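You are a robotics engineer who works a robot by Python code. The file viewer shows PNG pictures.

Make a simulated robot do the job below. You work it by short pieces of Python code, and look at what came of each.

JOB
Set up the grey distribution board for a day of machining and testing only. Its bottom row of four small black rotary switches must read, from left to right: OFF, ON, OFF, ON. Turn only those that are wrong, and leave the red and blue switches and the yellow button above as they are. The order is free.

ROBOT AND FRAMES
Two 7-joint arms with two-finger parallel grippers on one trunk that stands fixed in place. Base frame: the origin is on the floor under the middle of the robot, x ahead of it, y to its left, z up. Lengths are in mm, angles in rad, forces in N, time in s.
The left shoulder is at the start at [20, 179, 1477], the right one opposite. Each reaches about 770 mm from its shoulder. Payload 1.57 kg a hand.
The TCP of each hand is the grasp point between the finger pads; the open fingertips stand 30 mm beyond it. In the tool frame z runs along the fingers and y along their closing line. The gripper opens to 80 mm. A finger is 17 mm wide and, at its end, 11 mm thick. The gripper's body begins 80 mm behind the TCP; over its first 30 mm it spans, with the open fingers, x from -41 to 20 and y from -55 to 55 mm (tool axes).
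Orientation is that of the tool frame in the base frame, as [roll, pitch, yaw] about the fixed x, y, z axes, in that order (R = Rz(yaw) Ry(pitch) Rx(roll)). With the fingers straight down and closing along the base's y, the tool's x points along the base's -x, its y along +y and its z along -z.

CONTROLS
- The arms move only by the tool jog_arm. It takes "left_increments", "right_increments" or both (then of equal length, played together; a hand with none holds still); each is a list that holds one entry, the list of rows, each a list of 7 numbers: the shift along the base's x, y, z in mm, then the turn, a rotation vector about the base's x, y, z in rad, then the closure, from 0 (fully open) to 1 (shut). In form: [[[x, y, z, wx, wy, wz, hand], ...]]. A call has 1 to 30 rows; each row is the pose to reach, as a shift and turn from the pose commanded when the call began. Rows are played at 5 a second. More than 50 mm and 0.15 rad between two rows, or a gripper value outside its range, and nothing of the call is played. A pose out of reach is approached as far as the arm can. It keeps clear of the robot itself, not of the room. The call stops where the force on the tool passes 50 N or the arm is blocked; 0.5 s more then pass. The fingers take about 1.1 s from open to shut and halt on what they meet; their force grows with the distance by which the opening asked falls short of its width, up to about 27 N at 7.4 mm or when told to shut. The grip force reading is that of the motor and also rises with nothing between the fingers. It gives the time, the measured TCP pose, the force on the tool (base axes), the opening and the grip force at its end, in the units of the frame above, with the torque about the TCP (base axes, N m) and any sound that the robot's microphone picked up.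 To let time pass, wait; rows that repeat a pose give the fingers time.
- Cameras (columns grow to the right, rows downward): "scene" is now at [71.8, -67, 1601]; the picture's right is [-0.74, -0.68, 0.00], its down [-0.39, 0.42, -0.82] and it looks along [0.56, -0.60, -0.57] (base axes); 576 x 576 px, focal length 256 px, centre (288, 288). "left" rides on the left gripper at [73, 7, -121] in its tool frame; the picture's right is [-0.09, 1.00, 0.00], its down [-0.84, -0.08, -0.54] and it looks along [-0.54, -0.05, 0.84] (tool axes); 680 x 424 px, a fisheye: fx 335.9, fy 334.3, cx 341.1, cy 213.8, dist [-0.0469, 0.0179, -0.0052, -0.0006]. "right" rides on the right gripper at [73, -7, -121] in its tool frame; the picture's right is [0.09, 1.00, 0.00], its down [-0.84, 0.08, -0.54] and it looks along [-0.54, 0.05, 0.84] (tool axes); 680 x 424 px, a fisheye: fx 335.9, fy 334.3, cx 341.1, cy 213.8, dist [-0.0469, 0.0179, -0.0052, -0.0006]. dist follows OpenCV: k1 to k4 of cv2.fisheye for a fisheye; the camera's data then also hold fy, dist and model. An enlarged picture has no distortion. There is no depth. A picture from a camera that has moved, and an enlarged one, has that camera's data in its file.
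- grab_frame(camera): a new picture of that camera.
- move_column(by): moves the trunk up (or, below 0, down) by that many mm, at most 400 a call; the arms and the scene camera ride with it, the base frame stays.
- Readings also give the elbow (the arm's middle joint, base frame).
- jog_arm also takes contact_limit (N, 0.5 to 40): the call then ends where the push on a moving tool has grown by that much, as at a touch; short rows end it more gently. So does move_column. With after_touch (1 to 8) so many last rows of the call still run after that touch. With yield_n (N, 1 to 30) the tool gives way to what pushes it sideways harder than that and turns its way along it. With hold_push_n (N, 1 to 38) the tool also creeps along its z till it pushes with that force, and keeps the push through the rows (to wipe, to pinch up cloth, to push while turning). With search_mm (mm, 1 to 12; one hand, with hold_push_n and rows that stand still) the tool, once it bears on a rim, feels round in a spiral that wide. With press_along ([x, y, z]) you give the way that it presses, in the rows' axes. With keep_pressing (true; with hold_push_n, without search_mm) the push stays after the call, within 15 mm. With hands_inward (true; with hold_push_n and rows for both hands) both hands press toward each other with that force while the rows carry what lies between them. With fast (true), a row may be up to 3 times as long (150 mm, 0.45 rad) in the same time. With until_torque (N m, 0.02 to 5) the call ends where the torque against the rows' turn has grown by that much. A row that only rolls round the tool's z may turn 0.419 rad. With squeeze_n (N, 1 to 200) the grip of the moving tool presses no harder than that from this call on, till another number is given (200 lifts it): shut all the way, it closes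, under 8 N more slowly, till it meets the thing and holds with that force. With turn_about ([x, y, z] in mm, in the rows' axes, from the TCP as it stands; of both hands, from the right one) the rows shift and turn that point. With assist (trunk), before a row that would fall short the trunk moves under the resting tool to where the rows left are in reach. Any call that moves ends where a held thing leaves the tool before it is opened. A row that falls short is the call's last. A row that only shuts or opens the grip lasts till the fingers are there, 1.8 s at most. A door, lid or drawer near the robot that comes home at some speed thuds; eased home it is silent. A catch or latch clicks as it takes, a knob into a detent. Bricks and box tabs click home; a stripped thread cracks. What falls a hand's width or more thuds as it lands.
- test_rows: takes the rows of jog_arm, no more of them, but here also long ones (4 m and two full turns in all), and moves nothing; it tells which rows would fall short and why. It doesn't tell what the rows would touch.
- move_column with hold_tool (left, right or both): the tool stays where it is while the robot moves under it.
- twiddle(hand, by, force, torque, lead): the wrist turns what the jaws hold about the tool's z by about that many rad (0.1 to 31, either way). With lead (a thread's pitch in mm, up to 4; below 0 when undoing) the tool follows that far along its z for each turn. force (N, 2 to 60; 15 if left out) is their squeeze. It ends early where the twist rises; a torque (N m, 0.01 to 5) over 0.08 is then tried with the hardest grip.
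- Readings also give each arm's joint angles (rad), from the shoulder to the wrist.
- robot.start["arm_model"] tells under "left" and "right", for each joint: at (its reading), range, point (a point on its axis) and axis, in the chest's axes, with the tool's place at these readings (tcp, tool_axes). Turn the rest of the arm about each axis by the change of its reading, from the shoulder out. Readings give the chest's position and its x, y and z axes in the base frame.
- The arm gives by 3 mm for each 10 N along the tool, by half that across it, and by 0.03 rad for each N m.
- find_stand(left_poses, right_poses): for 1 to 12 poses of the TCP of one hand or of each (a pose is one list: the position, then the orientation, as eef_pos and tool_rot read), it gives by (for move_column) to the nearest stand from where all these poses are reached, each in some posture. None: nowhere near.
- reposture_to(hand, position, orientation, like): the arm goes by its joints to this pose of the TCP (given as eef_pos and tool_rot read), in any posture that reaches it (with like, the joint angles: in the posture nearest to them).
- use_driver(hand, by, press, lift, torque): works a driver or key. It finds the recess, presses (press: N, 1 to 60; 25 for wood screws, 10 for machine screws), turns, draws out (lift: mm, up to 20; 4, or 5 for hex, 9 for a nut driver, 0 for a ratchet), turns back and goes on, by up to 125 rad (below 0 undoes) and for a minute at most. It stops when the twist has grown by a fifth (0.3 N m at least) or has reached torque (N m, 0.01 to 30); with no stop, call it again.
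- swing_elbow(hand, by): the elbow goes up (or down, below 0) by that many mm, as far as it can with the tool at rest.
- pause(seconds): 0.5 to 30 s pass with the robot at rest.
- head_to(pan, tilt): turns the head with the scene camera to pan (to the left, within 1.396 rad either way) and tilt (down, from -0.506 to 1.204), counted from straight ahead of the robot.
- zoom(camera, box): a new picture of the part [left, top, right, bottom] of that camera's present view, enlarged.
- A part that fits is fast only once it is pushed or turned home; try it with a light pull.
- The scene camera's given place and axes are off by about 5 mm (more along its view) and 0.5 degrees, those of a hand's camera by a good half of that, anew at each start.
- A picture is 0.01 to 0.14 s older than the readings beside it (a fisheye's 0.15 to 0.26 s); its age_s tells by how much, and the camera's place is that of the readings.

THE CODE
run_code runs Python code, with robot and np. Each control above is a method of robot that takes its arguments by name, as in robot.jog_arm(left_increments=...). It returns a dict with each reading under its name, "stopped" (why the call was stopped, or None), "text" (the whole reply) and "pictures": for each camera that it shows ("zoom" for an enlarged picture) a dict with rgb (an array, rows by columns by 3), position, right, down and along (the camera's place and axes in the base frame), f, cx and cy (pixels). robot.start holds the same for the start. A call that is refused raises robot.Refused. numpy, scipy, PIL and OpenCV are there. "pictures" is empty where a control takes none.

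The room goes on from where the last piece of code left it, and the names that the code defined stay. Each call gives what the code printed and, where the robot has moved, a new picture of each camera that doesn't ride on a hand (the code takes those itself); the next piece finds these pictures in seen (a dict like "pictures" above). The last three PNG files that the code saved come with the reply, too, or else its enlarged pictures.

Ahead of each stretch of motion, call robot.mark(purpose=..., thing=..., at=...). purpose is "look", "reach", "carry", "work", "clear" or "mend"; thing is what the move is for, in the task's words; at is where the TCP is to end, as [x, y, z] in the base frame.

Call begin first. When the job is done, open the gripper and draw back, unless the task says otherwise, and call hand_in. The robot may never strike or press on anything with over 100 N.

Request:
begin()

```text
The code runs in /workdir/runs/start0.
time: 0.0
left_eef_pos: [339.3, -17.6, 1381.2]
left_tool_rot: [-3.141, 0.0, 3.141]
left_force: [-0.2, 0.1, -0.3]
left_ft_torque: [0.01, 0.01, -0.01]
left_finger_gap: 79.8
left_grip_force: 0.1
left_joint angles: [1.888, 0.332, -1.539, 1.806, 1.895, -1.63, 1.489]
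left_elbow: [288.6, 246.6, 1566.5]
right_eef_pos: [241.2, -319.7, 1366.9]
right_tool_rot: [3.14, 0.001, -3.141]
right_force: [-0.1, 0.2, 0.4]
right_ft_torque: [0.01, 0.02, 0.04]
right_finger_gap: 79.9
right_grip_force: 0.0
right_joint angles: [0.548, 1.751, -0.225, 2.302, -1.234, 1.707, -2.456]
right_elbow: [20.0, -467.1, 1531.0]
trunk travel left (down, up): [-531.0, 39.0]
chest position: [0.3, 0.4, 1478.2]
chest axes: [[1.0, 0.0, 0.0], [0.0, 1.0, 0.0], [0.0, 0.0, 1.0]]
head pan, tilt: [-0.826, 0.604]
at 0 s; pictures: scene
```

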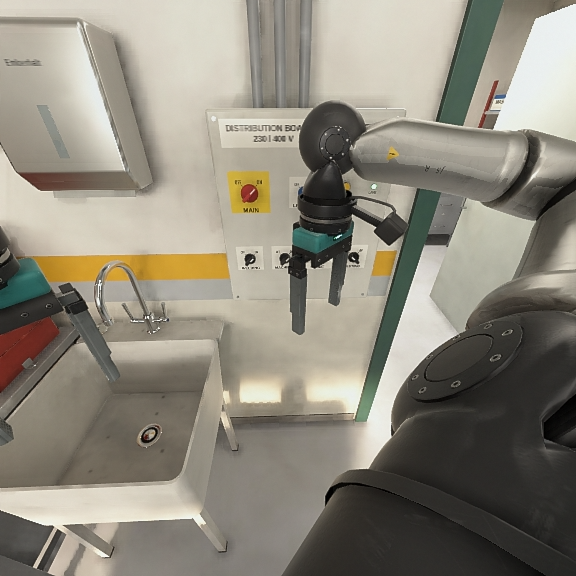

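```python
from PIL import Image
import json
def save(p,name,scale=1):
    im=Image.fromarray(p['rgb'])
    if scale!=1: im=im.resize((int(im.width*scale),int(im.height*scale)),Image.LANCZOS)
    im.save(name)
print(robot.start.keys())
print(robot.start['arm_model'])
z=robot.zoom(camera='scene',box=[200,100,410,310])
print(z.keys(), {k:v for k,v in z['pictures']['zoom'].items() if k!='rgb'})
save(z['pictures']['zoom'],'z.png')
r=robot.grab_frame(camera='right'); save(r['pictures']['right'],'r.png')
print({k:v for k,v in r['pictures']['right'].items() if k!='rgb'})
l=robot.grab_frame(camera='left'); save(l['pictures']['left'],'l.png')
```

```text
dict_keys(['stopped', 'text', 'time', 'left_eef_pos', 'left_tool_rot', 'left_force', 'left_ft_torque', 'left_finger_gap', 'left_grip_force', 'left_joint angles', 'left_elbow', 'right_eef_pos', 'right_tool_rot', 'right_force', 'right_ft_torque', 'right_finger_gap', 'right_grip_force', 'right_joint angles', 'right_elbow', 'trunk travel left (down, up)', 'chest position', 'chest axes', 'head pan, tilt', 'pictures', 'arm_model'])
{'left': {'at': [1.88897, 0.33196, -1.53973, 1.80694, 1.89473, -1.62979, 1.48929], 'range': [[-1.15192, 2.96706], [-0.40143, 2.56563], [-2.56563, 2.56563], [0.03491, 2.51327], [-2.86234, 2.86234], [-2.00713, 2.00713], [-3.00197, 3.00197]], 'point': [[20.0, 113.2, 0.0], [20.0, 179.2, 0.0], [98.4, 207.7, 25.8], [290.0, 247.4, 89.8], [323.7, 164.5, 103.9], [338.5, -17.4, 114.6], [338.6, -17.3, 59.6]], 'axis': [[0.0, -1.0, 0.0], [-0.3128, 0.0, 0.9498], [-0.898, -0.3259, -0.2957], [0.3223, -0.0294, -0.9462], [-0.0814, 0.995, -0.0586], [-0.9967, -0.0815, -0.0006], [-0.0006, -0.0004, 1.0]], 'slides': [False, False, False, False, False, False, False], 'tcp': [338.7, -17.3, -95.4], 'tool_axes': [[-1.0, 0.0, -0.0006],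 [0.0, 1.0, 0.0004], [0.0006, 0.0004, -1.0]]}, 'right': {'at': [0.54821, 1.75022, -0.22602, 2.30191, -1.23465, 1.70763, -2.45603], 'range': [[-1.15192, 2.96706], [-0.40143, 2.56563], [-2.56563, 2.56563], [0.03491, 2.51327], [-2.86234, 2.86234], [-2.00713, 2.00713], [-3.00197, 3.00197]], 'point': [[20.0, -113.2, 0.0], [20.0, -179.2, 0.0], [11.9, -265.2, 13.3], [19.7, -466.9, 53.4], [101.6, -434.4, 74.4], [241.8, -319.8, 99.3], [241.8, -319.8, 44.3]], 'axis': [[0.0, -1.0, 0.0], [-0.8535, 0.0, -0.5212], [-0.093, -0.984, 0.1522], [-0.3085, 0.1738, 0.9352], [0.7668, 0.6273, 0.1364], [-0.6332, 0.774, 0.0], [0.0, 0.0, -1.0]], 'slides': [False, False, False, False, False, False, False], 'tcp': [241.8, -319.8, -110.7], 'tool_axes': [[-1.0, -0.0001, 0.0], [-0.0001, 1.0, 0.0], [0.0, 0.0, -1.0]]}}
dict_keys(['stopped', 'text', '2.74 times; it has an f, cx and cy of its own', 'pictures']) {'position': array([  71.8,  -67. , 1601. ]), 'right': array([-0.7353, -0.6778,  0.    ]), 'down': array([-0.3852,  0.4179, -0.8228]), 'along': array([ 0.5576, -0.605 , -0.5684]), 'f': 703.0, 'cx': 241.4, 'cy': 515.7, 'age_s': 0.044}
{'position': array([ 168.3, -328.6, 1487.9]), 'right': array([-9.220e-02,  9.957e-01, -2.000e-04]), 'down': array([0.8377, 0.0777, 0.5406]), 'along': array([ 0.5383,  0.0497, -0.8413]), 'f': 335.9, 'cx': 341.1, 'cy': 213.8, 'fy': 334.3, 'dist': array([-0.0469,  0.0179, -0.0052, -0.0006]), 'model': 'fisheye', 'age_s': 0.185}
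at 0 s; pictures: z.png, r.png, l.png
```

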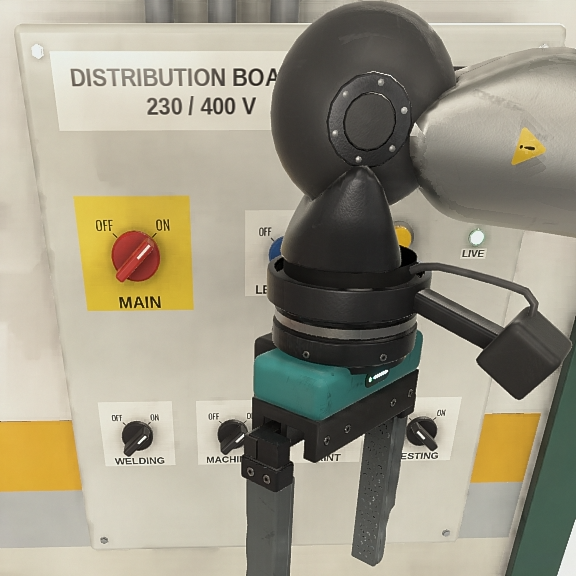

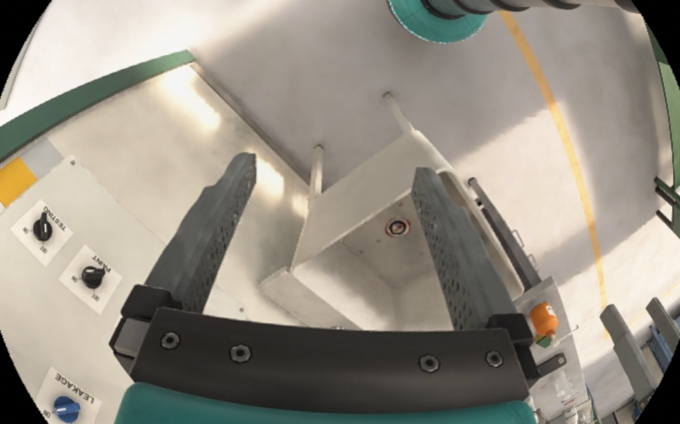

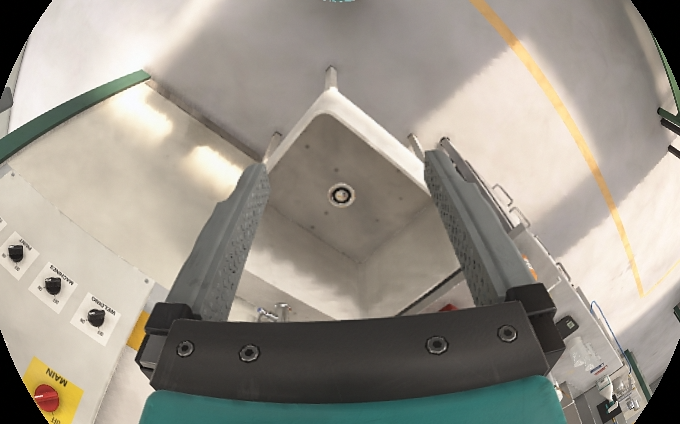

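```python
S0=robot.start['pictures']['scene']; R0=r['pictures']['right']; L0=l['pictures']['left']
zs=robot.zoom(camera='scene',box=[230,210,326,306])['pictures']['zoom']; save(zs,'zs.png',1.5)
zr=robot.zoom(camera='right',box=[0,180,140,320])['pictures']['zoom']; save(zr,'zr.png',1.5)
zl=robot.zoom(camera='left',box=[0,220,140,360])['pictures']['zoom']; save(zl,'zl.png',1.5)
for p in (zs,zr,zl): print(p['rgb'].shape,{k:v for k,v in p.items() if k!='rgb'})
```

```text
(576, 576, 3) {'position': array([  71.8,  -67. , 1601. ]), 'right': array([-0.7353, -0.6778,  0.    ]), 'down': array([-0.3852,  0.4179, -0.8228]), 'along': array([ 0.5576, -0.605 , -0.5684]), 'f': 1537.7, 'cx': 348.0, 'cy': 468.0, 'age_s': 0.044}
(680, 680, 3) {'position': array([ 168.3, -328.6, 1487.9]), 'right': array([-9.220e-02,  9.957e-01, -2.000e-04]), 'down': array([0.8377, 0.0777, 0.5406]), 'along': array([ 0.5383,  0.0497, -0.8413]), 'f': 555.3, 'cx': 1068.1, 'cy': 222.0, 'age_s': 0.185}
(680, 680, 3) {'position': array([ 264.3,   -9.7, 1503.4]), 'right': array([9.230e-02, 9.958e-01, 6.000e-04]), 'down': array([ 0.8355, -0.0778,  0.544 ]), 'along': array([ 0.5418, -0.0497, -0.8391]), 'f': 320.3, 'cx': 686.7, 'cy': -7.0, 'age_s': 0.218}
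at 0 s; pictures: zs.png, zr.png, zl.png
```

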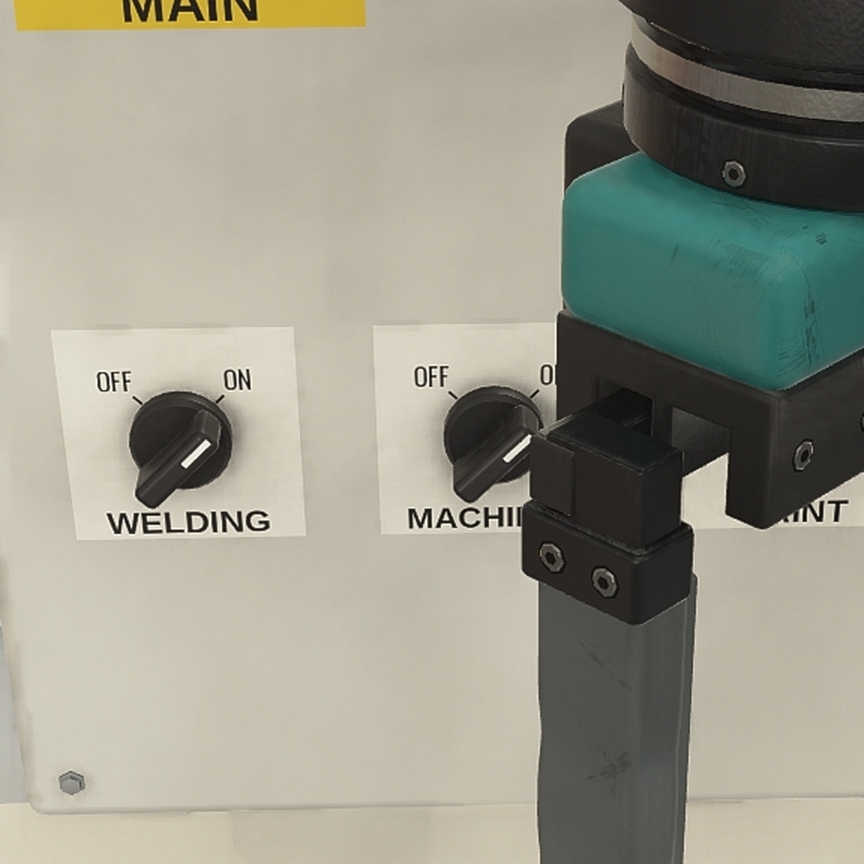

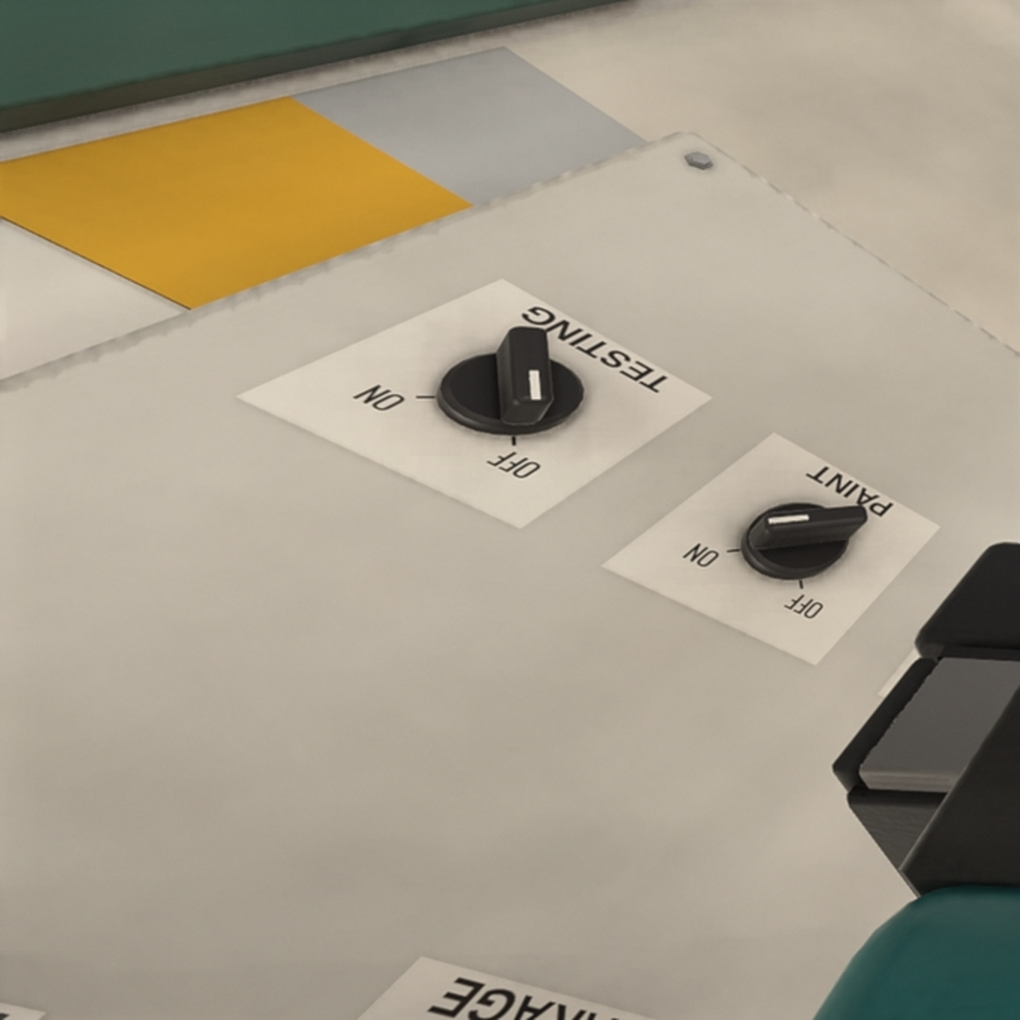

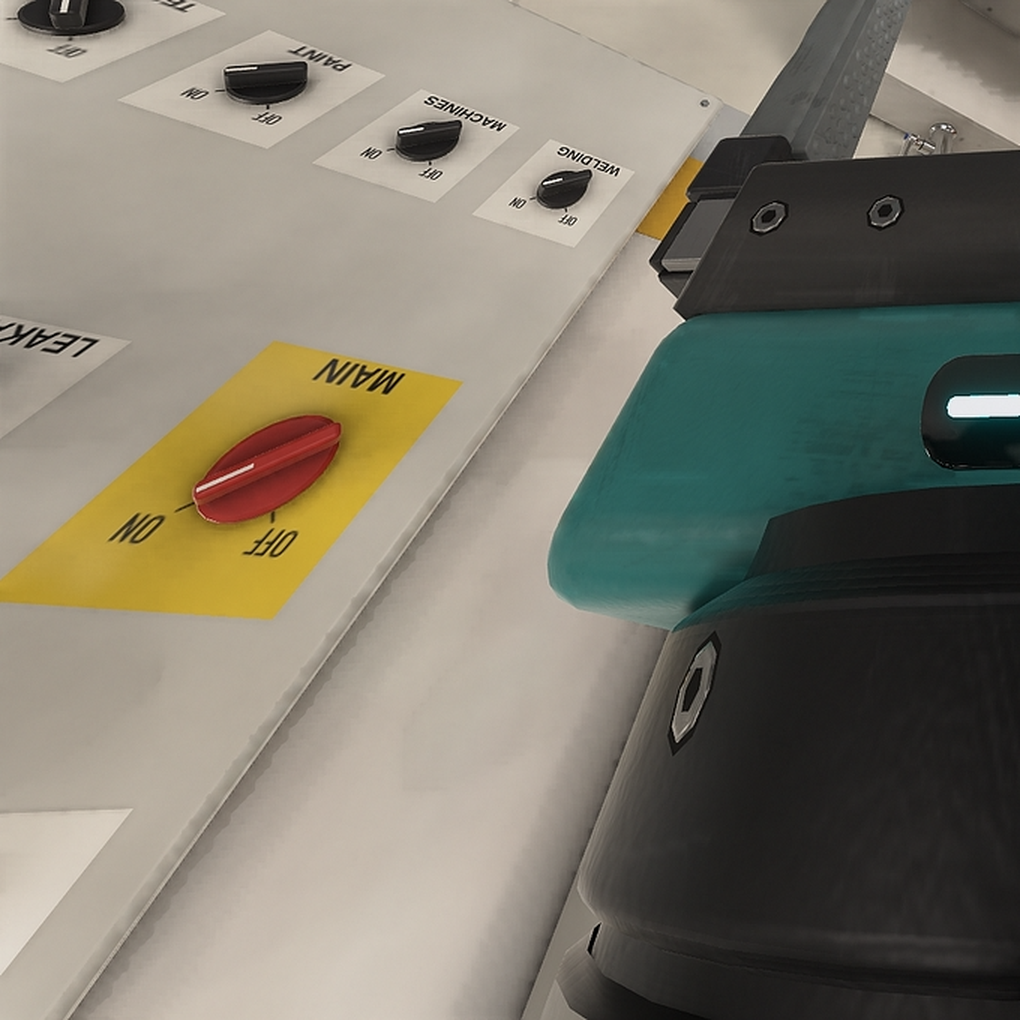

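```python
zs2=robot.zoom(camera='scene',box=[300,210,396,306])['pictures']['zoom']; save(zs2,'zs2.png',1.5)
zl2=robot.zoom(camera='left',box=[20,255,125,360])['pictures']['zoom']; save(zl2,'zl2.png',1.5)
for p in (zs2,zl2): print(p['rgb'].shape,{k:v for k,v in p.items() if k!='rgb'})
```

```text
(576, 576, 3) {'position': array([  71.8,  -67. , 1601. ]), 'right': array([-0.7353, -0.6778,  0.    ]), 'down': array([-0.3852,  0.4179, -0.8228]), 'along': array([ 0.5576, -0.605 , -0.5684]), 'f': 1537.7, 'cx': -72.0, 'cy': 468.0, 'age_s': 0.044}
(680, 680, 3) {'position': array([ 264.3,   -9.7, 1503.4]), 'right': array([9.230e-02, 9.958e-01, 6.000e-04]), 'down': array([ 0.8355, -0.0778,  0.544 ]), 'along': array([ 0.5418, -0.0497, -0.8391]), 'f': 683.1, 'cx': 1207.8, 'cy': 13.0, 'age_s': 0.218}
at 0 s; pictures: zs2.png, zl2.png
```

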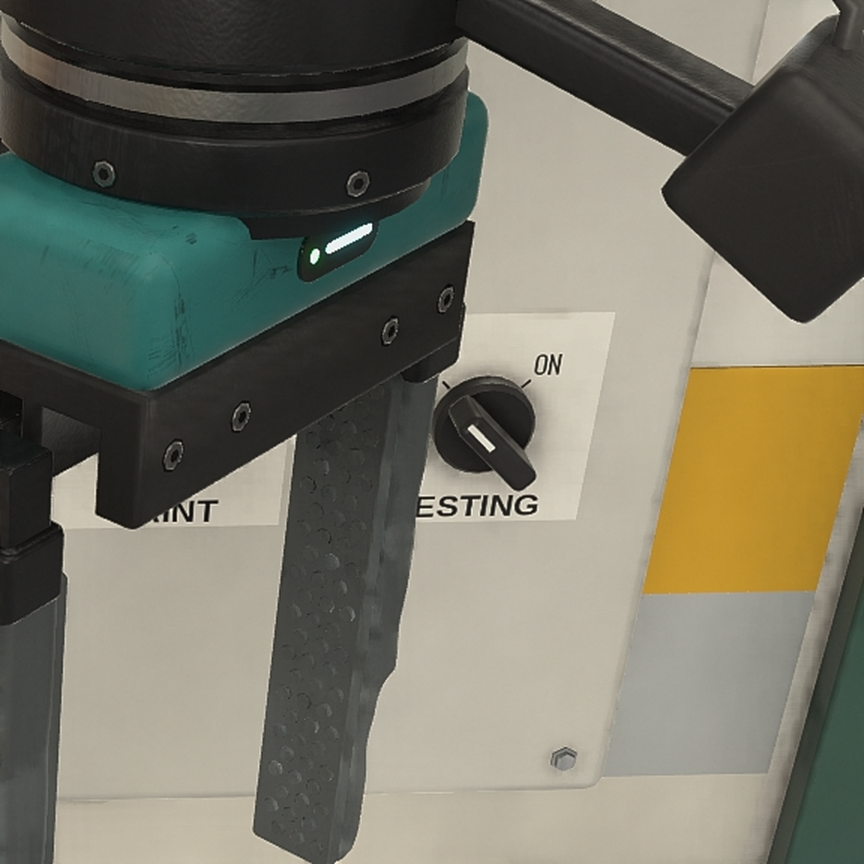

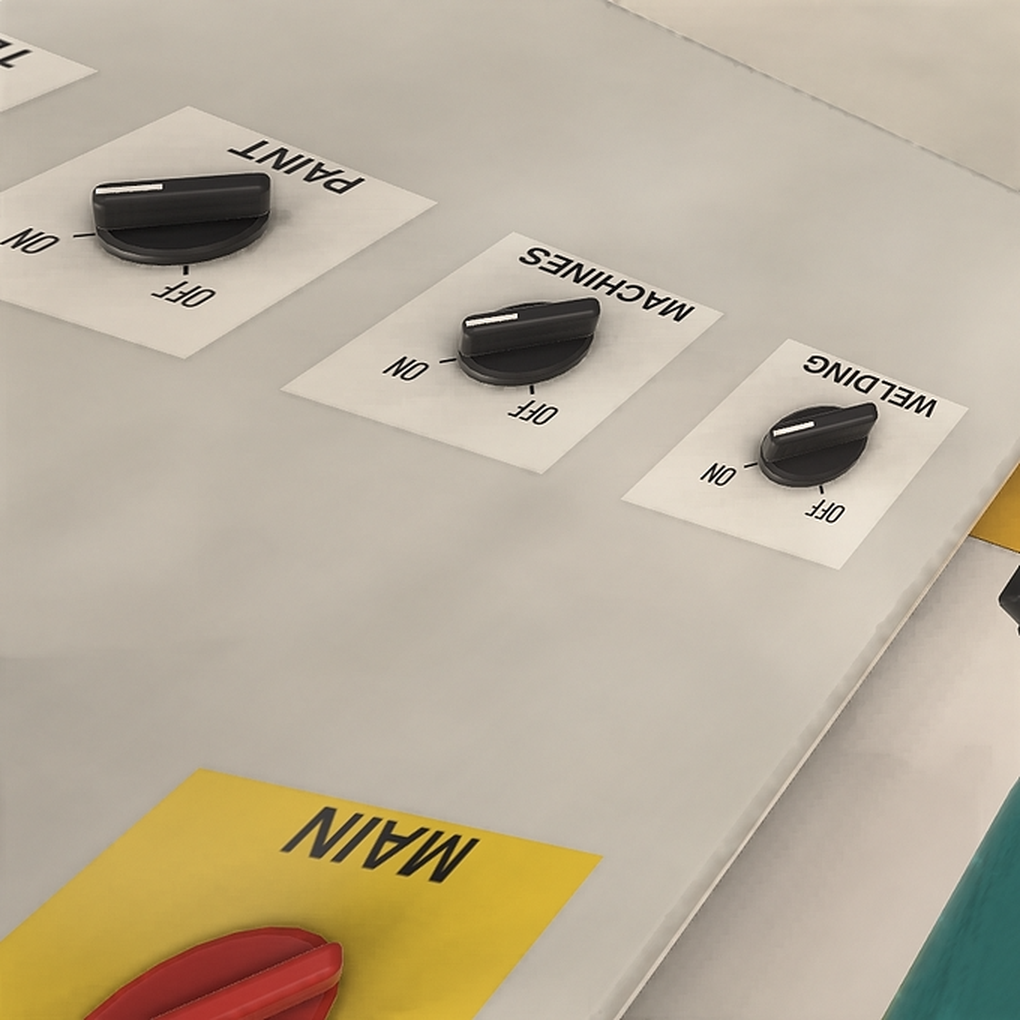

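```python
np.set_printoptions(precision=3,suppress=True,linewidth=150)
def ray(p,u,v,s=1.5):
    u=(u+0.5)/s-0.5; v=(v+0.5)/s-0.5
    d=p['along']+p['right']*(u-p['cx'])/p['f']+p['down']*(v-p['cy'])/p.get('fy',p['f'])
    return np.array(p['position'],float),d/np.linalg.norm(d)
def tri(rs):
    A=np.zeros((3,3));b=np.zeros(3)
    for o,d in rs:
        M=np.eye(3)-np.outer(d,d);A+=M;b+=M@o
    x=np.linalg.solve(A,b)
    return x,[round(float(np.linalg.norm(np.cross(x-o,d))),1) for o,d in rs]
obs={
'W_TL':[(zs,51,329),(zl2,838,570)],
'W_TR':[(zs,293,326),(zl2,622,499)],
'W_BR':[(zs,306,535),(zl2,787,339)],
'W_BL':[(zs,77,540),(zl2,969,408)],
'M_TL':[(zs,373,325),(zl2,541,473)],
'M_BL':[(zs,381,534),(zl2,724,313)],
'P_BR':[(zs2,279,525),(zl2,188,106),(zr,773,433)],
'P_BL':[(zl2,438,203),(zr,939,526)],
'P_TL':[(zl2,185,358),(zr,816,665)],
'P_TR':[(zl,118,100),(zr,603,567)],
'T_BL':[(zl2,99,71),(zr,712,397)],
'T_TL':[(zl,55,81),(zr,521,528)],
'T_TR':[(zs2,615,311),(zr,237,398)],
'T_BR':[(zs2,576,520),(zr,502,279)],
'scrR':[(zs2,564,758),(zr,699,160)],
'scrL':[(zs,71,783),(zl,705,103)],
}
P={}
for k,o in obs.items():
    P[k],e=tri([ray(*a) for a in o]); print(k,P[k],e)
X=np.array([v for k,v in P.items() if 'scr' not in k]); c=X.mean(0)
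u,s,vt=np.linalg.svd(X-c); print(c,vt,(X-c)@vt[2])
```

```text
W_TL [ 686.428 -493.899 1250.533] [2.7, 2.7]
W_TR [ 625.08  -551.133 1251.132] [3.0, 3.0]
W_BR [ 623.259 -549.339 1168.519] [3.1, 3.1]
W_BL [ 686.317 -493.228 1165.571] [3.1, 3.1]
M_TL [ 602.79  -568.165 1252.635] [3.1, 3.1]
M_BL [ 603.    -567.948 1168.645] [3.4, 3.4]
P_BR [ 466.007 -708.446 1168.158] [2.5, 4.9, 2.9]
P_BL [ 526.126 -651.62  1165.662] [3.2, 3.2]
P_TL [ 523.916 -647.879 1252.081] [3.2, 3.2]
P_TR [ 464.141 -705.805 1252.66 ] [3.7, 3.7]
T_BL [ 446.288 -730.755 1165.546] [3.6, 3.6]
T_TL [ 440.651 -720.847 1255.506] [3.6, 3.6]
T_TR [ 420.567 -855.923 1220.39 ] [0.3, 0.3]
T_BR [ 404.325 -822.429 1147.549] [0.7, 0.7]
scrR [ 382.142 -806.906 1051.784] [1.6, 1.6]
scrL [ 694.482 -481.217 1055.865] [3.8, 3.8]
[ 537.064 -647.673 1206.042] [[-0.65  -0.759 -0.039]
 [-0.063  0.003  0.998]
 [-0.757  0.651 -0.05 ]] [-15.149  -6.012   0.667 -10.379  -0.305   3.878  16.107   7.73    7.518  15.015  16.636  22.86  -48.162 -10.405]
at 0 s; pictures: none, as the robot has not moved
```

```python
from scipy.optimize import least_squares
from scipy.spatial.transform import Rotation as Rot
def camR(p): return np.array([p['right'],p['down'],p['along']],float).T
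def camname(p):
    return p['cam']
for p in (zs,zs2,S0): p['cam']='scene'
for p in (zl,zl2,L0): p['cam']='left'
for p in (zr,R0): p['cam']='right'
CI={'scene':0,'left':1,'right':2}
def campose(p,ce):
    e=ce[CI[p['cam']]]
    R=camR(p)
    return np.array(p['position'],float)+R@e[:3], R@Rot.from_rotvec(e[3:]).as_matrix()
def proj(p,X,ce,s=1.5):
    o,R=campose(p,ce); q=(np.asarray(X)-o)@R
    u=p['cx']+p['f']*q[...,0]/q[...,2]; v=p['cy']+p.get('fy',p['f'])*q[...,1]/q[...,2]
    return np.stack([(u+.5)*s-.5,(v+.5)*s-.5],-1)
def frame(b):
    yaw=b[3]; n=np.array([np.cos(yaw),np.sin(yaw),0]); rt=np.array([np.sin(yaw),-np.cos(yaw),0])
    return b[:3],rt,np.array([0,0,1.]),n
def bpt(k,b):
    o,rt,up,n=frame(b); w,h,pt=b[4:7]
    if k=='scrL': return o+rt*(1.5*pt-b[7])+up*b[8]-n*2
    if k=='scrR': return o+rt*(1.5*pt+b[7])+up*b[8]-n*2
    i='WMPT'.index(k[0])
    return o+rt*(i*pt+(w/2 if k[3]=='R' else -w/2))+up*(h/2 if k[2]=='T' else -h/2)
sig=np.array([[4,4,6,.007,.007,.007],[2.5,2.5,3,.005,.005,.005],[2.5,2.5,3,.005,.005,.005]])
def res(x):
    b=x[:9]; ce=x[9:].reshape(3,6); r=[]
    for k,o in obs.items():
        for p,u,v in o: r+=list((proj(p,bpt(k,b),ce)-[u,v])/1.5)
    return np.r_[r,(ce/sig).ravel()]
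x0=np.r_[655,-520,1210,-0.8,84,84,112,220,-150,np.zeros(18)]
sol=least_squares(res,x0,x_scale='jac'); b=sol.x[:9]; ce=sol.x[9:].reshape(3,6)
print(b);print(ce);print(sol.fun); 
cov=np.linalg.inv(sol.jac.T@sol.jac); print(np.sqrt(np.diag(cov))[:9])
```

```text
[ 656.608 -521.037 1208.702   -0.789   84.129   84.737  112.232  224.315 -152.598]
[[-1.082  1.749 -5.276 -0.002  0.001 -0.001]
 [-1.507  2.075  0.632 -0.     0.    -0.004]
 [ 0.682 -1.492 -0.151 -0.003  0.005  0.003]]
[-0.268  0.487  0.463 -0.32  -0.132  0.032 -0.715  0.27  -0.36   0.218  1.117 -0.385  0.024 -0.359 -0.488  0.053  0.234 -0.117  0.302  0.544  0.296
 -0.032 -0.048  0.206 -0.71  -0.385  0.197 -0.294  0.837 -0.263 -0.312 -0.515  0.634  0.051 -0.927  0.4   -0.388 -0.184 -0.853  0.212 -0.652 -0.562
 -1.201 -0.516  0.227  0.452  3.935  0.897 -0.369  0.319  0.78   0.37  -0.182 -0.38  -0.385 -0.641  0.578  0.34   0.242  0.538 -0.324  0.222  0.241
 -0.067 -0.428  0.057 -0.271  0.437 -0.879 -0.293  0.198 -0.105 -0.603  0.83   0.211 -0.094  0.054 -0.817  0.273 -0.597 -0.05  -0.537  0.966  0.685]
[6.13  5.102 4.582 0.004 1.06  1.086 1.359 2.794 2.017]
at 0 s; pictures: none, as the robot has not moved
```

```python
import cv2
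def rayc(p,u,v,ce,s=1.5):
    u=(u+0.5)/s-0.5; v=(v+0.5)/s-0.5
    o,R=campose(p,ce); d=R@np.array([(u-p['cx'])/p['f'],(v-p['cy'])/p.get('fy',p['f']),1]); return o,d/np.linalg.norm(d)
O,RT,UP,N=frame(b); pitch=b[6]
def tob(X,i=0): d=X-O-RT*i*pitch; return np.array([d@RT,d@UP,-d@N])
st={'Wo':(0,[(zs,208,440),(zl2,773,433)]),'Wi':(0,[(zs,184,465),(zl2,814,424)]),
'Po':(2,[(zl2,96,190),(zr,768,521)]),'Pi':(2,[(zl2,162,186),(zr,809,518)]),
'To':(3,[(zs2,471,427),(zr,534,399)]),'Ti':(3,[(zs2,492,449),(zr,533,370)]),
'Wtail':(0,[(zs,144,503),(zl2,876,405)]),'Ptail':(2,[(zl2,268,178),(zr,866,512)])}
for k,(i,o) in st.items():
    X,e=tri([rayc(*a,ce) for a in o]); print(k,tob(X,i),e)
def rect(p,i,h,ce,half=50,ppm=5):
    g=(np.arange(2*half*ppm)+.5)/ppm-half
    A,B=np.meshgrid(g,-g)
    X=O+RT*i*pitch-N*h+A[...,None]*RT+B[...,None]*UP
    uv=proj(p,X,ce,1).astype(np.float32)
    im=cv2.remap(p['rgb'],uv[...,0],uv[...,1],cv2.INTER_CUBIC)
    im=np.ascontiguousarray((255*(im/255.)**0.6).astype(np.uint8))
    for t in range(-half,half+1,10):
        q=int((t+half)*ppm)
        for t2 in range(-half,half+1,10):
            cv2.circle(im,(q,int((t2+half)*ppm)),2 if (t or t2) else 3,(255,0,0),-1)
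    return im
Image.fromarray(np.vstack([np.hstack([rect(zs,0,0,ce),rect(zl2,0,0,ce),rect(zr,3,0,ce)]),np.hstack([rect(zs,0,22,ce),rect(zl2,0,22,ce),rect(zr,3,22,ce)])])).save('rect.png')
```

```text
Wo [12.619 13.235 29.167] [0.4, 0.4]
Wi [ 3.222  2.705 26.905] [0.0, 0.0]
Po [12.894 12.159 27.657] [0.3, 0.3]
Pi [ 2.624  3.993 29.536] [0.2, 0.2]
To [-9.727  8.114 20.283] [0.0, 0.0]
Ti [-1.094 -0.363 22.018] [0.4, 0.4]
Wtail [-11.556 -11.917  29.342] [1.0, 1.0]
Ptail [-12.004 -12.823  27.152] [0.4, 0.4]
at 0 s; pictures: rect.png
```

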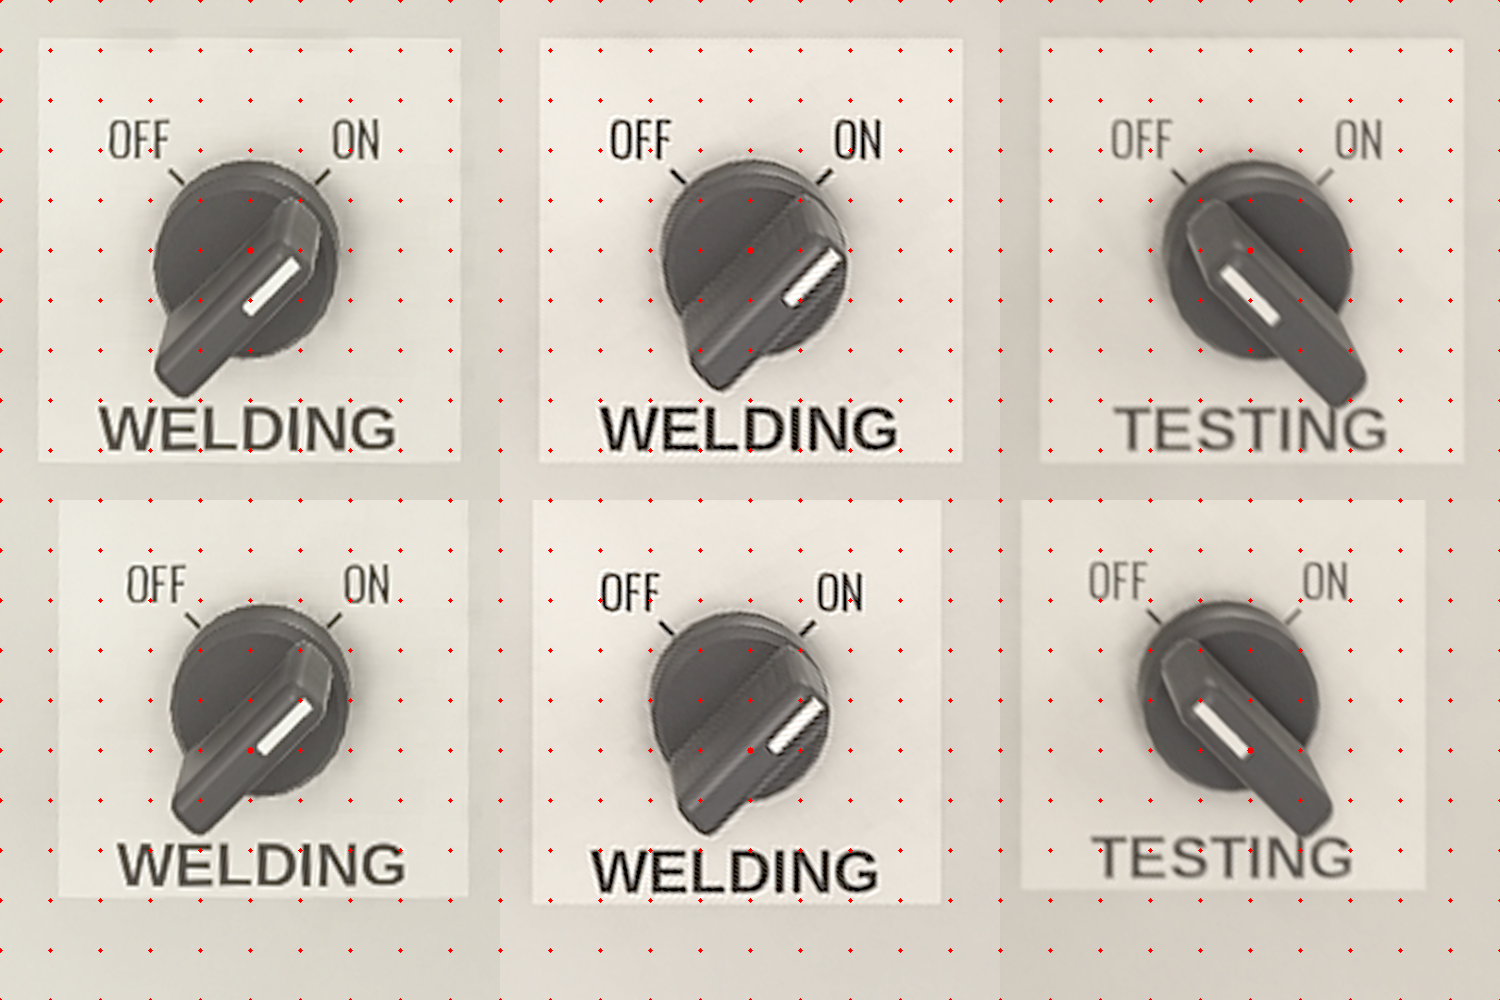

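```python
AM=robot.start['arm_model']['right']
def fk(q,chest,all=False):
    R=np.eye(3);t=np.zeros(3);pts=[]
    for i in range(7):
        a=np.array(AM['axis'][i]);p=np.array(AM['point'][i]);a=a/np.linalg.norm(a)
        pts.append(R@p+t+chest)
        Ri=Rot.from_rotvec(a*(q[i]-AM['at'][i])).as_matrix()
        t=t+R@(p-Ri@p);R=R@Ri
    P_=R@np.array(AM['tcp'])+t+chest; R_=R@np.array(AM['tool_axes']).T
    return (P_,R_,pts) if all else (P_,R_)
rng=np.array(AM['range'])
def ik(P_,R_,q0,chest):
    def f(q):
        p,R=fk(q,chest); return np.r_[(p-P_),200*Rot.from_matrix(R@R_.T).as_rotvec(),2*(q-q0)]
    s=least_squares(f,np.clip(q0,rng[:,0]+.03,rng[:,1]-.03),bounds=(rng[:,0]+.02,rng[:,1]-.02)); return s.x,np.linalg.norm(s.fun[:6])
def toolR(a):  # a: clockwise angle of tool x from up, seen from the front
    x=np.cos(a)*UP+np.sin(a)*RT; return np.array([x,np.cross(N,x),N]).T
def K(i,h): return O+RT*i*pitch-N*h
def eul(R): return Rot.from_matrix(R).as_euler('xyz')
q0=np.array(robot.start['right_joint angles'])
Rs=Rot.from_euler('xyz',robot.start['right_tool_rot']).as_matrix()
for dz in (-150,):
  ch=np.array([0,0,1478.+dz]); p0=np.array(robot.start['right_eef_pos'])+[0,0,dz]
  for base in (0,np.pi):
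    q=q0.copy(); R1=toolR(base+np.pi/4); rv=Rot.from_matrix(R1@Rs.T).as_rotvec(); print('base',base,np.linalg.norm(rv))
    for t in np.linspace(0,1,11)[1:]:
        q,e=ik(p0+(K(0,110)-p0)*t,Rot.from_rotvec(rv*t).as_matrix()@Rs,q,ch); print(round(t,1),q,round(e,1),fk(q,ch,True)[2][3])
    for i,h,a in [(0,41,45),(0,41,0),(0,41,-45),(0,80,-45),(1,80,0),(2,80,45),(2,41,45),(2,41,0),(2,41,-45),(3,80,-45),(3,41,-45),(3,41,0),(3,41,45),(3,140,45)]:
        q,e=ik(K(i,h),toolR(base+np.radians(a)),q,ch); print(i,h,a,q,round(e,1),fk(q,ch,True)[2][3])
    print(robot.find_stand(right_poses=[list(K(i,41))+list(eul(toolR(base+a))) for i in (0,2,3) for a in (-.8,.8)])['text'])
def rayfish(p,u,v):
    Km=np.array([[p['f'],0,p['cx']],[0,p['fy'],p['cy']],[0,0,1]])
    x=cv2.fisheye.undistortPoints(np.array([[[u,v]]],float),Km,np.array(p['dist']))[0,0]
    d=camR(p)@np.r_[x,1]; return np.array(p['position'],float),d/np.linalg.norm(d)
print('sink corner',tri([ray(S0,186,490,1),rayfish(L0,330,98)]))
print('drain',tri([ray(S0,150,434,1),rayfish(L0,342,195),rayfish(R0,398,228)]))
```

```text
base 0 2.0933302668100997
0.1 [ 0.011  2.006  0.134  2.245 -1.28   1.506 -2.581] 0.0 [  46.648 -441.648 1454.623]
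0.2 [-0.211  2.166  0.244  2.187 -1.374  1.43  -2.645] 0.0 [  82.2   -416.452 1487.578]
0.3 [-0.361  2.296  0.293  2.132 -1.493  1.386 -2.688] 0.0 [ 115.798 -391.751 1504.826]
0.4 [-0.481  2.406  0.307  2.078 -1.63   1.356 -2.719] 0.0 [ 146.435 -368.353 1512.005]
0.5 [-0.585  2.5    0.295  2.021 -1.782  1.333 -2.741] 0.0 [ 174.123 -346.981 1511.625]
0.6 [-0.694  2.546  0.297  1.96  -1.966  1.348 -2.77 ] 0.0 [ 197.928 -335.844 1499.542]
0.7 [-0.81   2.546  0.317  1.887 -2.179  1.388 -2.825] 0.0 [ 216.686 -335.381 1478.148]
0.8 [-0.918  2.546  0.319  1.796 -2.394  1.395 -2.887] 0.0 [ 231.788 -335.357 1455.998]
0.9 [-1.023  2.546  0.307  1.681 -2.608  1.369 -2.943] 0.0 [ 243.889 -335.617 1433.022]
1.0 [-1.13   2.546  0.292  1.532 -2.819  1.31  -2.982] 0.0 [ 253.676 -335.957 1408.283]
0 41 45 [-1.132  2.546  0.215  1.297 -2.811  0.99  -2.982] 23.5 [ 252.987 -337.701 1406.849]
0 41 0 [-1.132  2.546  0.033  1.335 -2.842  0.982 -2.982] 135.4 [ 250.676 -341.907 1405.057]
0 41 -45 [-1.132  2.546 -0.128  1.396 -2.842  1.06  -2.982] 274.1 [ 248.279 -345.666 1404.162]
0 80 -45 [-1.132  2.546 -0.09   1.582 -2.842  1.324 -2.982] 272.6 [ 248.86  -344.799 1404.309]
1 80 0 [-1.115  2.546 -0.165  1.533 -2.842  1.27  -2.982] 87.5 [ 246.371 -346.536 1407.861]
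2 80 45 [-0.971  2.546 -0.394  1.623 -2.842  1.146 -2.457] 37.9 [ 228.726 -351.668 1438.957]
2 41 45 [-1.084  2.546 -0.405  1.401 -2.842  1.001 -2.412] 33.6 [ 239.713 -351.901 1414.739]
2 41 0 [-1.132  2.546 -0.442  1.379 -2.842  1.035 -2.982] 47.4 [ 242.916 -352.689 1404.375]
2 41 -45 [-1.132  2.546 -0.602  1.465 -2.842  1.16  -2.982] 174.8 [ 239.96  -355.942 1405.477]
3 80 -45 [-1.132  2.546 -0.795  1.631 -2.842  1.275 -2.982] 133.6 [ 236.353 -359.397 1407.646]
3 41 -45 [-1.132  2.546 -0.807  1.479 -2.842  1.069 -2.982] 139.8 [ 236.12  -359.601 1407.816]
3 41 0 [-1.132  2.546 -0.685  1.402 -2.842  0.949 -2.91 ] 56.1 [ 238.401 -357.504 1406.305]
3 41 45 [-1.132  2.546 -0.685  1.402 -2.842  0.949 -2.125] 56.1 [ 238.402 -357.504 1406.305]
3 140 45 [-1.132  2.546 -0.66   1.783 -2.842  1.446 -2.026] 62.4 [ 238.874 -357.042 1406.036]
by: -300.0
base 3.141592653589793 2.0959535499158224
0.1 [ 0.619  1.814 -0.348  2.295 -1.341  1.514 -2.399] 0.0 [   6.35  -464.181 1392.981]
0.2 [ 0.649  1.837 -0.43   2.296 -1.483  1.346 -2.283] 0.0 [   1.058 -463.295 1395.486]
0.3 [ 0.655  1.826 -0.493  2.3   -1.677  1.209 -2.112] 0.0 [   2.837 -464.367 1391.312]
0.4 [ 0.645  1.775 -0.543  2.298 -1.929  1.129 -1.894] 0.0 [  12.463 -467.355 1378.329]
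0.5 [ 0.626  1.68  -0.579  2.277 -2.222  1.119 -1.665] 0.0 [  29.625 -470.396 1355.119]
0.6 [ 0.602  1.544 -0.601  2.227 -2.523  1.163 -1.474] 0.0 [  52.755 -469.904 1321.578]
0.7 [ 0.594  1.377 -0.622  2.135 -2.815  1.221 -1.336] 0.0 [  79.577 -461.788 1280.908]
0.8 [ 2.223  1.142 -2.546  1.977 -2.842  1.184 -0.663] 14.1 [ 141.858 -437.502 1391.653]
0.9 [ 2.077  0.91  -2.546  1.764 -2.842  1.294 -0.349] 21.6 [ 198.667 -399.379 1400.251]
1.0 [ 1.913  0.724 -2.546  1.49  -2.842  1.363 -0.098] 17.6 [ 243.319 -360.167 1382.777]
0 41 45 [ 1.79   0.659 -2.546  1.095 -2.842  1.069 -0.1  ] 12.3 [ 259.4   -344.852 1357.462]
0 41 0 [ 1.79   0.659 -2.546  1.095 -2.842  1.069 -0.885] 12.3 [ 259.418 -344.831 1357.436]
0 41 -45 [ 1.79   0.659 -2.546  1.095 -2.842  1.069 -1.67 ] 12.3 [ 259.418 -344.831 1357.436]
0 80 -45 [ 1.87   0.702 -2.546  1.334 -2.842  1.242 -1.675] 16.1 [ 249.256 -355.06  1374.213]
1 80 0 [ 2.039  1.012 -2.546  1.53  -2.842  1.207 -1.072] 49.1 [ 180.286 -417.766 1382.914]
2 80 45 [ 2.947  2.244 -2.53   1.676 -2.842  0.536 -1.778] 47.9 [  10.063 -417.109 1157.936]
2 41 45 [ 2.947  2.191 -2.546  1.591 -2.842  0.468 -1.742] 60.0 [  12.741 -425.532 1170.238]
2 41 0 [ 0.236  0.69   0.574  1.423 -2.842  0.452 -2.982] 28.4 [  93.301 -376.442 1124.667]
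2 41 -45 [-0.028  1.217  0.241  1.43  -2.842  0.54  -2.982] 52.6 [  44.757 -454.707 1232.577]
3 80 -45 [-0.676  1.082  0.867  1.537 -2.842  0.373 -2.982] 35.2 [ -39.356 -446.5   1224.804]
3 41 -45 [-0.449  1.184  0.645  1.312 -2.842  0.284 -2.982] 32.1 [  -0.521 -455.361 1233.469]
3 41 0 [ 0.044  0.804  0.711  1.348 -2.842  0.357 -2.877] 0.0 [  49.645 -401.727 1140.317]
3 41 45 [ 0.236  0.66   0.853  1.349 -2.624  0.447 -2.608] 0.0 [  88.795 -374.486 1121.234]
3 140 45 [ 0.017  0.413  1.04   1.85  -2.659  0.65  -2.553] 0.0 [  38.615 -318.474 1071.334]
by: -300.0
sink corner (array([424.879, -59.064, 807.992]), [12.1, 12.1])
drain (array([826.985, -63.963, 524.432]), [7.6, 7.8, 1.3])
at 0 s; pictures: scene
```

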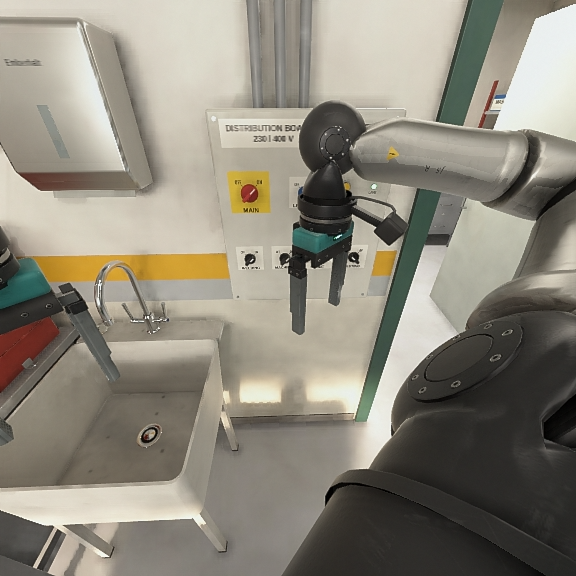

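```python
for dz in (-200,-280):
    ch=np.array([0,0,1478.+dz])
    q,e=ik(K(0,110),toolR(np.pi/4),np.array([0.6,1.0,-0.1,1.6,-0.2,-1.1,-0.8]),ch); q1=q.copy(); print('dz',dz,q,e)
    for t in np.linspace(0,1,9):
        p,R,pts=fk(q0+(q1-q0)*t,ch,True); print('  ',p,R[:,2],'wall',round((O-p)@N),pts[3])
    for i,h,a in [(0,41,45),(0,41,0),(0,41,-45),(0,80,-45),(1,80,0),(2,80,45),(2,41,45),(2,41,0),(2,41,-45),(3,80,-45),(3,41,-45),(3,41,0),(3,41,45),(3,140,45)]:
        q,e=ik(K(i,h),toolR(np.radians(a)),q,ch); print(i,h,a,q,round(e,1),fk(q,ch,True)[2][3])
```

```text
dz -200 [ 0.726  0.766 -0.499  1.593 -0.461 -1.208 -1.165] 0.0167514184278842
   [ 241.854 -319.737 1167.575] [ 0.001  0.    -1.   ] wall 435 [  19.585 -466.859 1331.619]
   [ 310.081 -248.539 1179.859] [ 0.223  0.415 -0.882] wall 438 [  37.957 -470.382 1300.662]
   [ 376.193 -200.76  1228.562] [ 0.429  0.699 -0.572] wall 425 [  57.754 -469.269 1270.427]
   [ 437.858 -191.933 1292.765] [ 0.608  0.775 -0.172] wall 388 [  78.619 -463.542 1241.441]
   [ 493.081 -223.969 1347.108] [0.753 0.628 0.194] wall 326 [ 100.155 -453.293 1214.195]
   [ 539.147 -285.4   1370.148] [0.853 0.311 0.419] wall 250 [ 121.935 -438.69  1189.132]
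   [ 572.014 -356.026 1351.021] [ 0.891 -0.082  0.447] wall 177 [ 143.507 -419.966 1166.642]
   [ 586.744 -414.044 1292.338] [ 0.847 -0.449  0.286] wall 125 [ 164.41  -397.425 1147.054]
   [ 579.094 -442.989 1208.7  ] [ 0.705 -0.71   0.   ] wall 110 [ 184.177 -371.426 1130.628]
0 41 45 [ 0.895  0.704 -0.525  1.211 -0.487 -0.953 -1.128] 0.0 [ 215.7   -356.856 1152.449]
0 41 0 [ 0.986  0.793 -0.758  1.211 -0.396 -1.004 -1.782] 0.0 [ 213.281 -373.091 1174.695]
0 41 -45 [ 1.092  0.854 -0.98   1.21  -0.315 -1.039 -2.456] 0.0 [ 212.789 -383.354 1195.683]
0 80 -45 [ 1.03   0.921 -0.976  1.441 -0.296 -1.198 -2.463] 0.0 [ 195.191 -396.955 1191.316]
1 80 0 [ 0.744  1.259 -0.778  1.666 -0.222 -1.1   -1.585] 0.0 [ 108.223 -450.258 1211.916]
2 80 45 [ 0.697  1.641 -0.985  1.727 -0.218 -0.924 -0.418] 0.1 [  33.94  -471.379 1285.755]
2 41 45 [ 0.751  1.522 -0.948  1.517 -0.223 -0.794 -0.507] 0.0 [  57.441 -468.976 1262.152]
2 41 0 [ 0.782  1.523 -0.981  1.517 -0.224 -0.794 -1.289] 0.0 [  57.528 -468.989 1262.615]
2 41 -45 [ 0.812  1.524 -1.013  1.517 -0.224 -0.795 -2.072] 0.0 [  57.615 -469.    1263.042]
3 80 -45 [ 0.847  1.857 -1.312  1.628 -0.439 -0.69  -1.609] 0.0 [ -17.135 -466.311 1320.553]
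3 41 -45 [ 0.864  1.733 -1.252  1.413 -0.445 -0.571 -1.654] 0.0 [  10.255 -470.964 1298.037]
3 41 0 [ 0.997  1.727 -1.356  1.413 -0.437 -0.561 -0.909] 0.1 [   8.206 -471.199 1292.84 ]
3 41 45 [ 1.128  1.724 -1.459  1.413 -0.429 -0.552 -0.161] 0.1 [   6.437 -471.329 1287.967]
3 140 45 [ 1.124  2.011 -1.561  1.91  -0.431 -0.786 -0.147] 0.0 [ -68.629 -454.763 1320.802]
dz -280 [ 0.904  0.781 -0.493  1.623 -0.326 -1.284 -1.344] 0.022483601029405584
   [ 241.854 -319.737 1087.575] [ 0.001  0.    -1.   ] wall 435 [  19.585 -466.859 1251.619]
   [ 310.671 -244.524 1107.87 ] [ 0.239  0.43  -0.871] wall 440 [  37.15  -470.363 1221.51 ]
   [ 374.985 -194.775 1169.676] [ 0.446  0.721 -0.531] wall 430 [  57.416 -469.369 1192.99 ]
   [ 431.915 -187.446 1249.414] [ 0.61   0.787 -0.095] wall 395 [  79.929 -463.893 1166.674]
   [ 481.065 -223.907 1318.516] [0.728 0.618 0.296] wall 335 [ 104.151 -454.024 1143.104]
   [ 522.709 -290.389 1353.202] [0.805 0.278 0.525] wall 258 [ 129.477 -439.916 1122.733]
   [ 555.651 -363.757 1341.958] [ 0.837 -0.127  0.533] wall 183 [ 155.251 -421.79  1105.911]
   [ 576.201 -420.133 1288.342] [ 0.81  -0.482  0.333] wall 128 [ 180.786 -399.929 1092.882]
   [ 579.094 -442.989 1208.695] [ 0.705 -0.71   0.   ] wall 110 [ 205.379 -374.673 1083.773]
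0 41 45 [ 1.05   0.719 -0.519  1.245 -0.345 -1.02  -1.328] 0.0 [ 230.411 -360.408 1105.727]
0 41 0 [ 1.146  0.812 -0.757  1.245 -0.25  -1.057 -1.975] 0.0 [ 223.919 -377.175 1128.388]
0 41 -45 [ 1.257  0.874 -0.982  1.245 -0.169 -1.079 -2.644] 0.0 [ 219.744 -387.507 1149.695]
0 80 -45 [ 1.207  0.94  -0.977  1.472 -0.154 -1.237 -2.638] 0.0 [ 203.839 -400.578 1144.916]
1 80 0 [ 0.959  1.287 -0.785  1.696 -0.038 -1.129 -1.804] 0.0 [ 114.048 -453.168 1156.535]
2 80 45 [ 0.979  1.676 -0.999  1.756  0.032 -0.886 -0.75 ] 0.1 [  22.791 -471.329 1214.61 ]
2 41 45 [ 1.014  1.555 -0.969  1.547  0.036 -0.78  -0.85 ] 0.0 [  52.204 -470.034 1196.867]
2 41 0 [ 1.025  1.555 -0.98   1.547  0.036 -0.779 -1.634] 0.0 [  52.192 -470.036 1196.924]
2 41 -45 [ 1.036  1.555 -0.992  1.547  0.036 -0.779 -2.419] 0.0 [  52.19  -470.036 1196.978]
3 80 -45 [ 1.13   1.907 -1.257  1.657 -0.052 -0.565 -2.139] 0.0 [ -40.218 -463.001 1236.124]
3 41 -45 [ 1.113  1.776 -1.194  1.444 -0.019 -0.475 -2.224] 0.0 [  -5.508 -469.693 1222.203]
3 41 0 [ 1.314  1.764 -1.34   1.444  0.021 -0.475 -1.537] 0.1 [  -6.128 -470.328 1211.592]
3 41 45 [ 1.505  1.758 -1.484  1.444  0.055 -0.477 -0.837] 0.1 [  -6.189 -470.608 1202.243]
3 140 45 [ 1.526  2.062 -1.511  1.94   0.042 -0.667 -0.805] 0.0 [ -92.318 -449.314 1204.761]
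at 0 s; pictures: none, as the robot has not moved
```

```python
def show(r):
    print(r['stopped'],'t',r.get('time'),'pos',r['right_eef_pos'],'rot',r['right_tool_rot'],'F',r['right_force'],'T',r['right_ft_torque'],'gap',r['right_finger_gap'],r['right_grip_force'],'q',r['right_joint angles'])
tgt=K(0,105)
robot.mark(purpose='reach',thing='Welding switch (first black rotary switch)',at=tgt.tolist())
r=robot.move_column(by=-200); show(r)
S1=robot.grab_frame(camera='scene')['pictures']['scene']; S1['cam']='scene'; save(S1,'s1.png')
uv=proj(S1,np.array([K(0,0),K(3,0)]),ce,1); print(uv)
zs3=robot.zoom(camera='scene',box=[int(uv[0,0]-30),int(uv[0,1]-40),int(uv[0,0]-30)+96,int(uv[0,1]-40)+96])['pictures']['zoom']; zs3['cam']='scene'
try:
    r=robot.reposture_to(hand='right',position=tgt.tolist(),orientation=eul(toolR(np.pi/4)).tolist(),like=[0.8,0.84,-0.68,1.57,-0.39,-1.24,-1.07]); print(r['text'])
    R1=robot.grab_frame(camera='right')['pictures']['right']; R1['cam']='right'; save(R1,'r1.png',1.5)
except robot.Refused as e: print('refused',e)
save(zs3,'zs3.png',1.5)
```

```text
None t 3.1 pos [241.9, -319.5, 1166.5] rot [3.14, 0.001, -3.141] F [0.0, 0.5, 0.3] T [0.0, -0.02, -0.02] gap 79.9 0.1 q [0.539, 1.754, -0.216, 2.302, -1.232, 1.703, -2.456]
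[[244.287 194.773]
 [363.79  193.729]]
time: 7.5
left_eef_pos: [339.2, -17.6, 1181.9]
left_tool_rot: [-3.141, 0.001, 3.141]
left_force: [-0.8, 0.8, -0.6]
left_ft_torque: [-0.01, -0.01, 0.01]
left_finger_gap: 79.8
left_grip_force: 0.0
left_joint angles: [1.89, 0.332, -1.545, 1.808, 1.894, -1.625, 1.491]
left_elbow: [291.6, 249.0, 1368.7]
right_eef_pos: [581.8, -447.2, 1209.2]
right_tool_rot: [-1.568, -0.789, -2.358]
right_force: [0.1, 0.4, -0.2]
right_ft_torque: [-0.04, -0.02, 0.02]
right_finger_gap: 79.9
right_grip_force: 0.1
right_joint angles: [1.321, 1.021, -1.454, 1.571, -0.154, -1.337, -0.689]
right_elbow: [190.6, -410.5, 1234.4]
trunk travel left (down, up): [-331.0, 239.0]
chest position: [-0.9, -0.7, 1278.6]
chest axes: [[1.0, 0.0, 0.0001], [0.0, 1.0, 0.0001], [-0.0001, -0.0001, 1.0]]
head pan, tilt: [-0.826, 0.604]
at 8 s; pictures: scene, s1.png, r1.png, zs3.png
```

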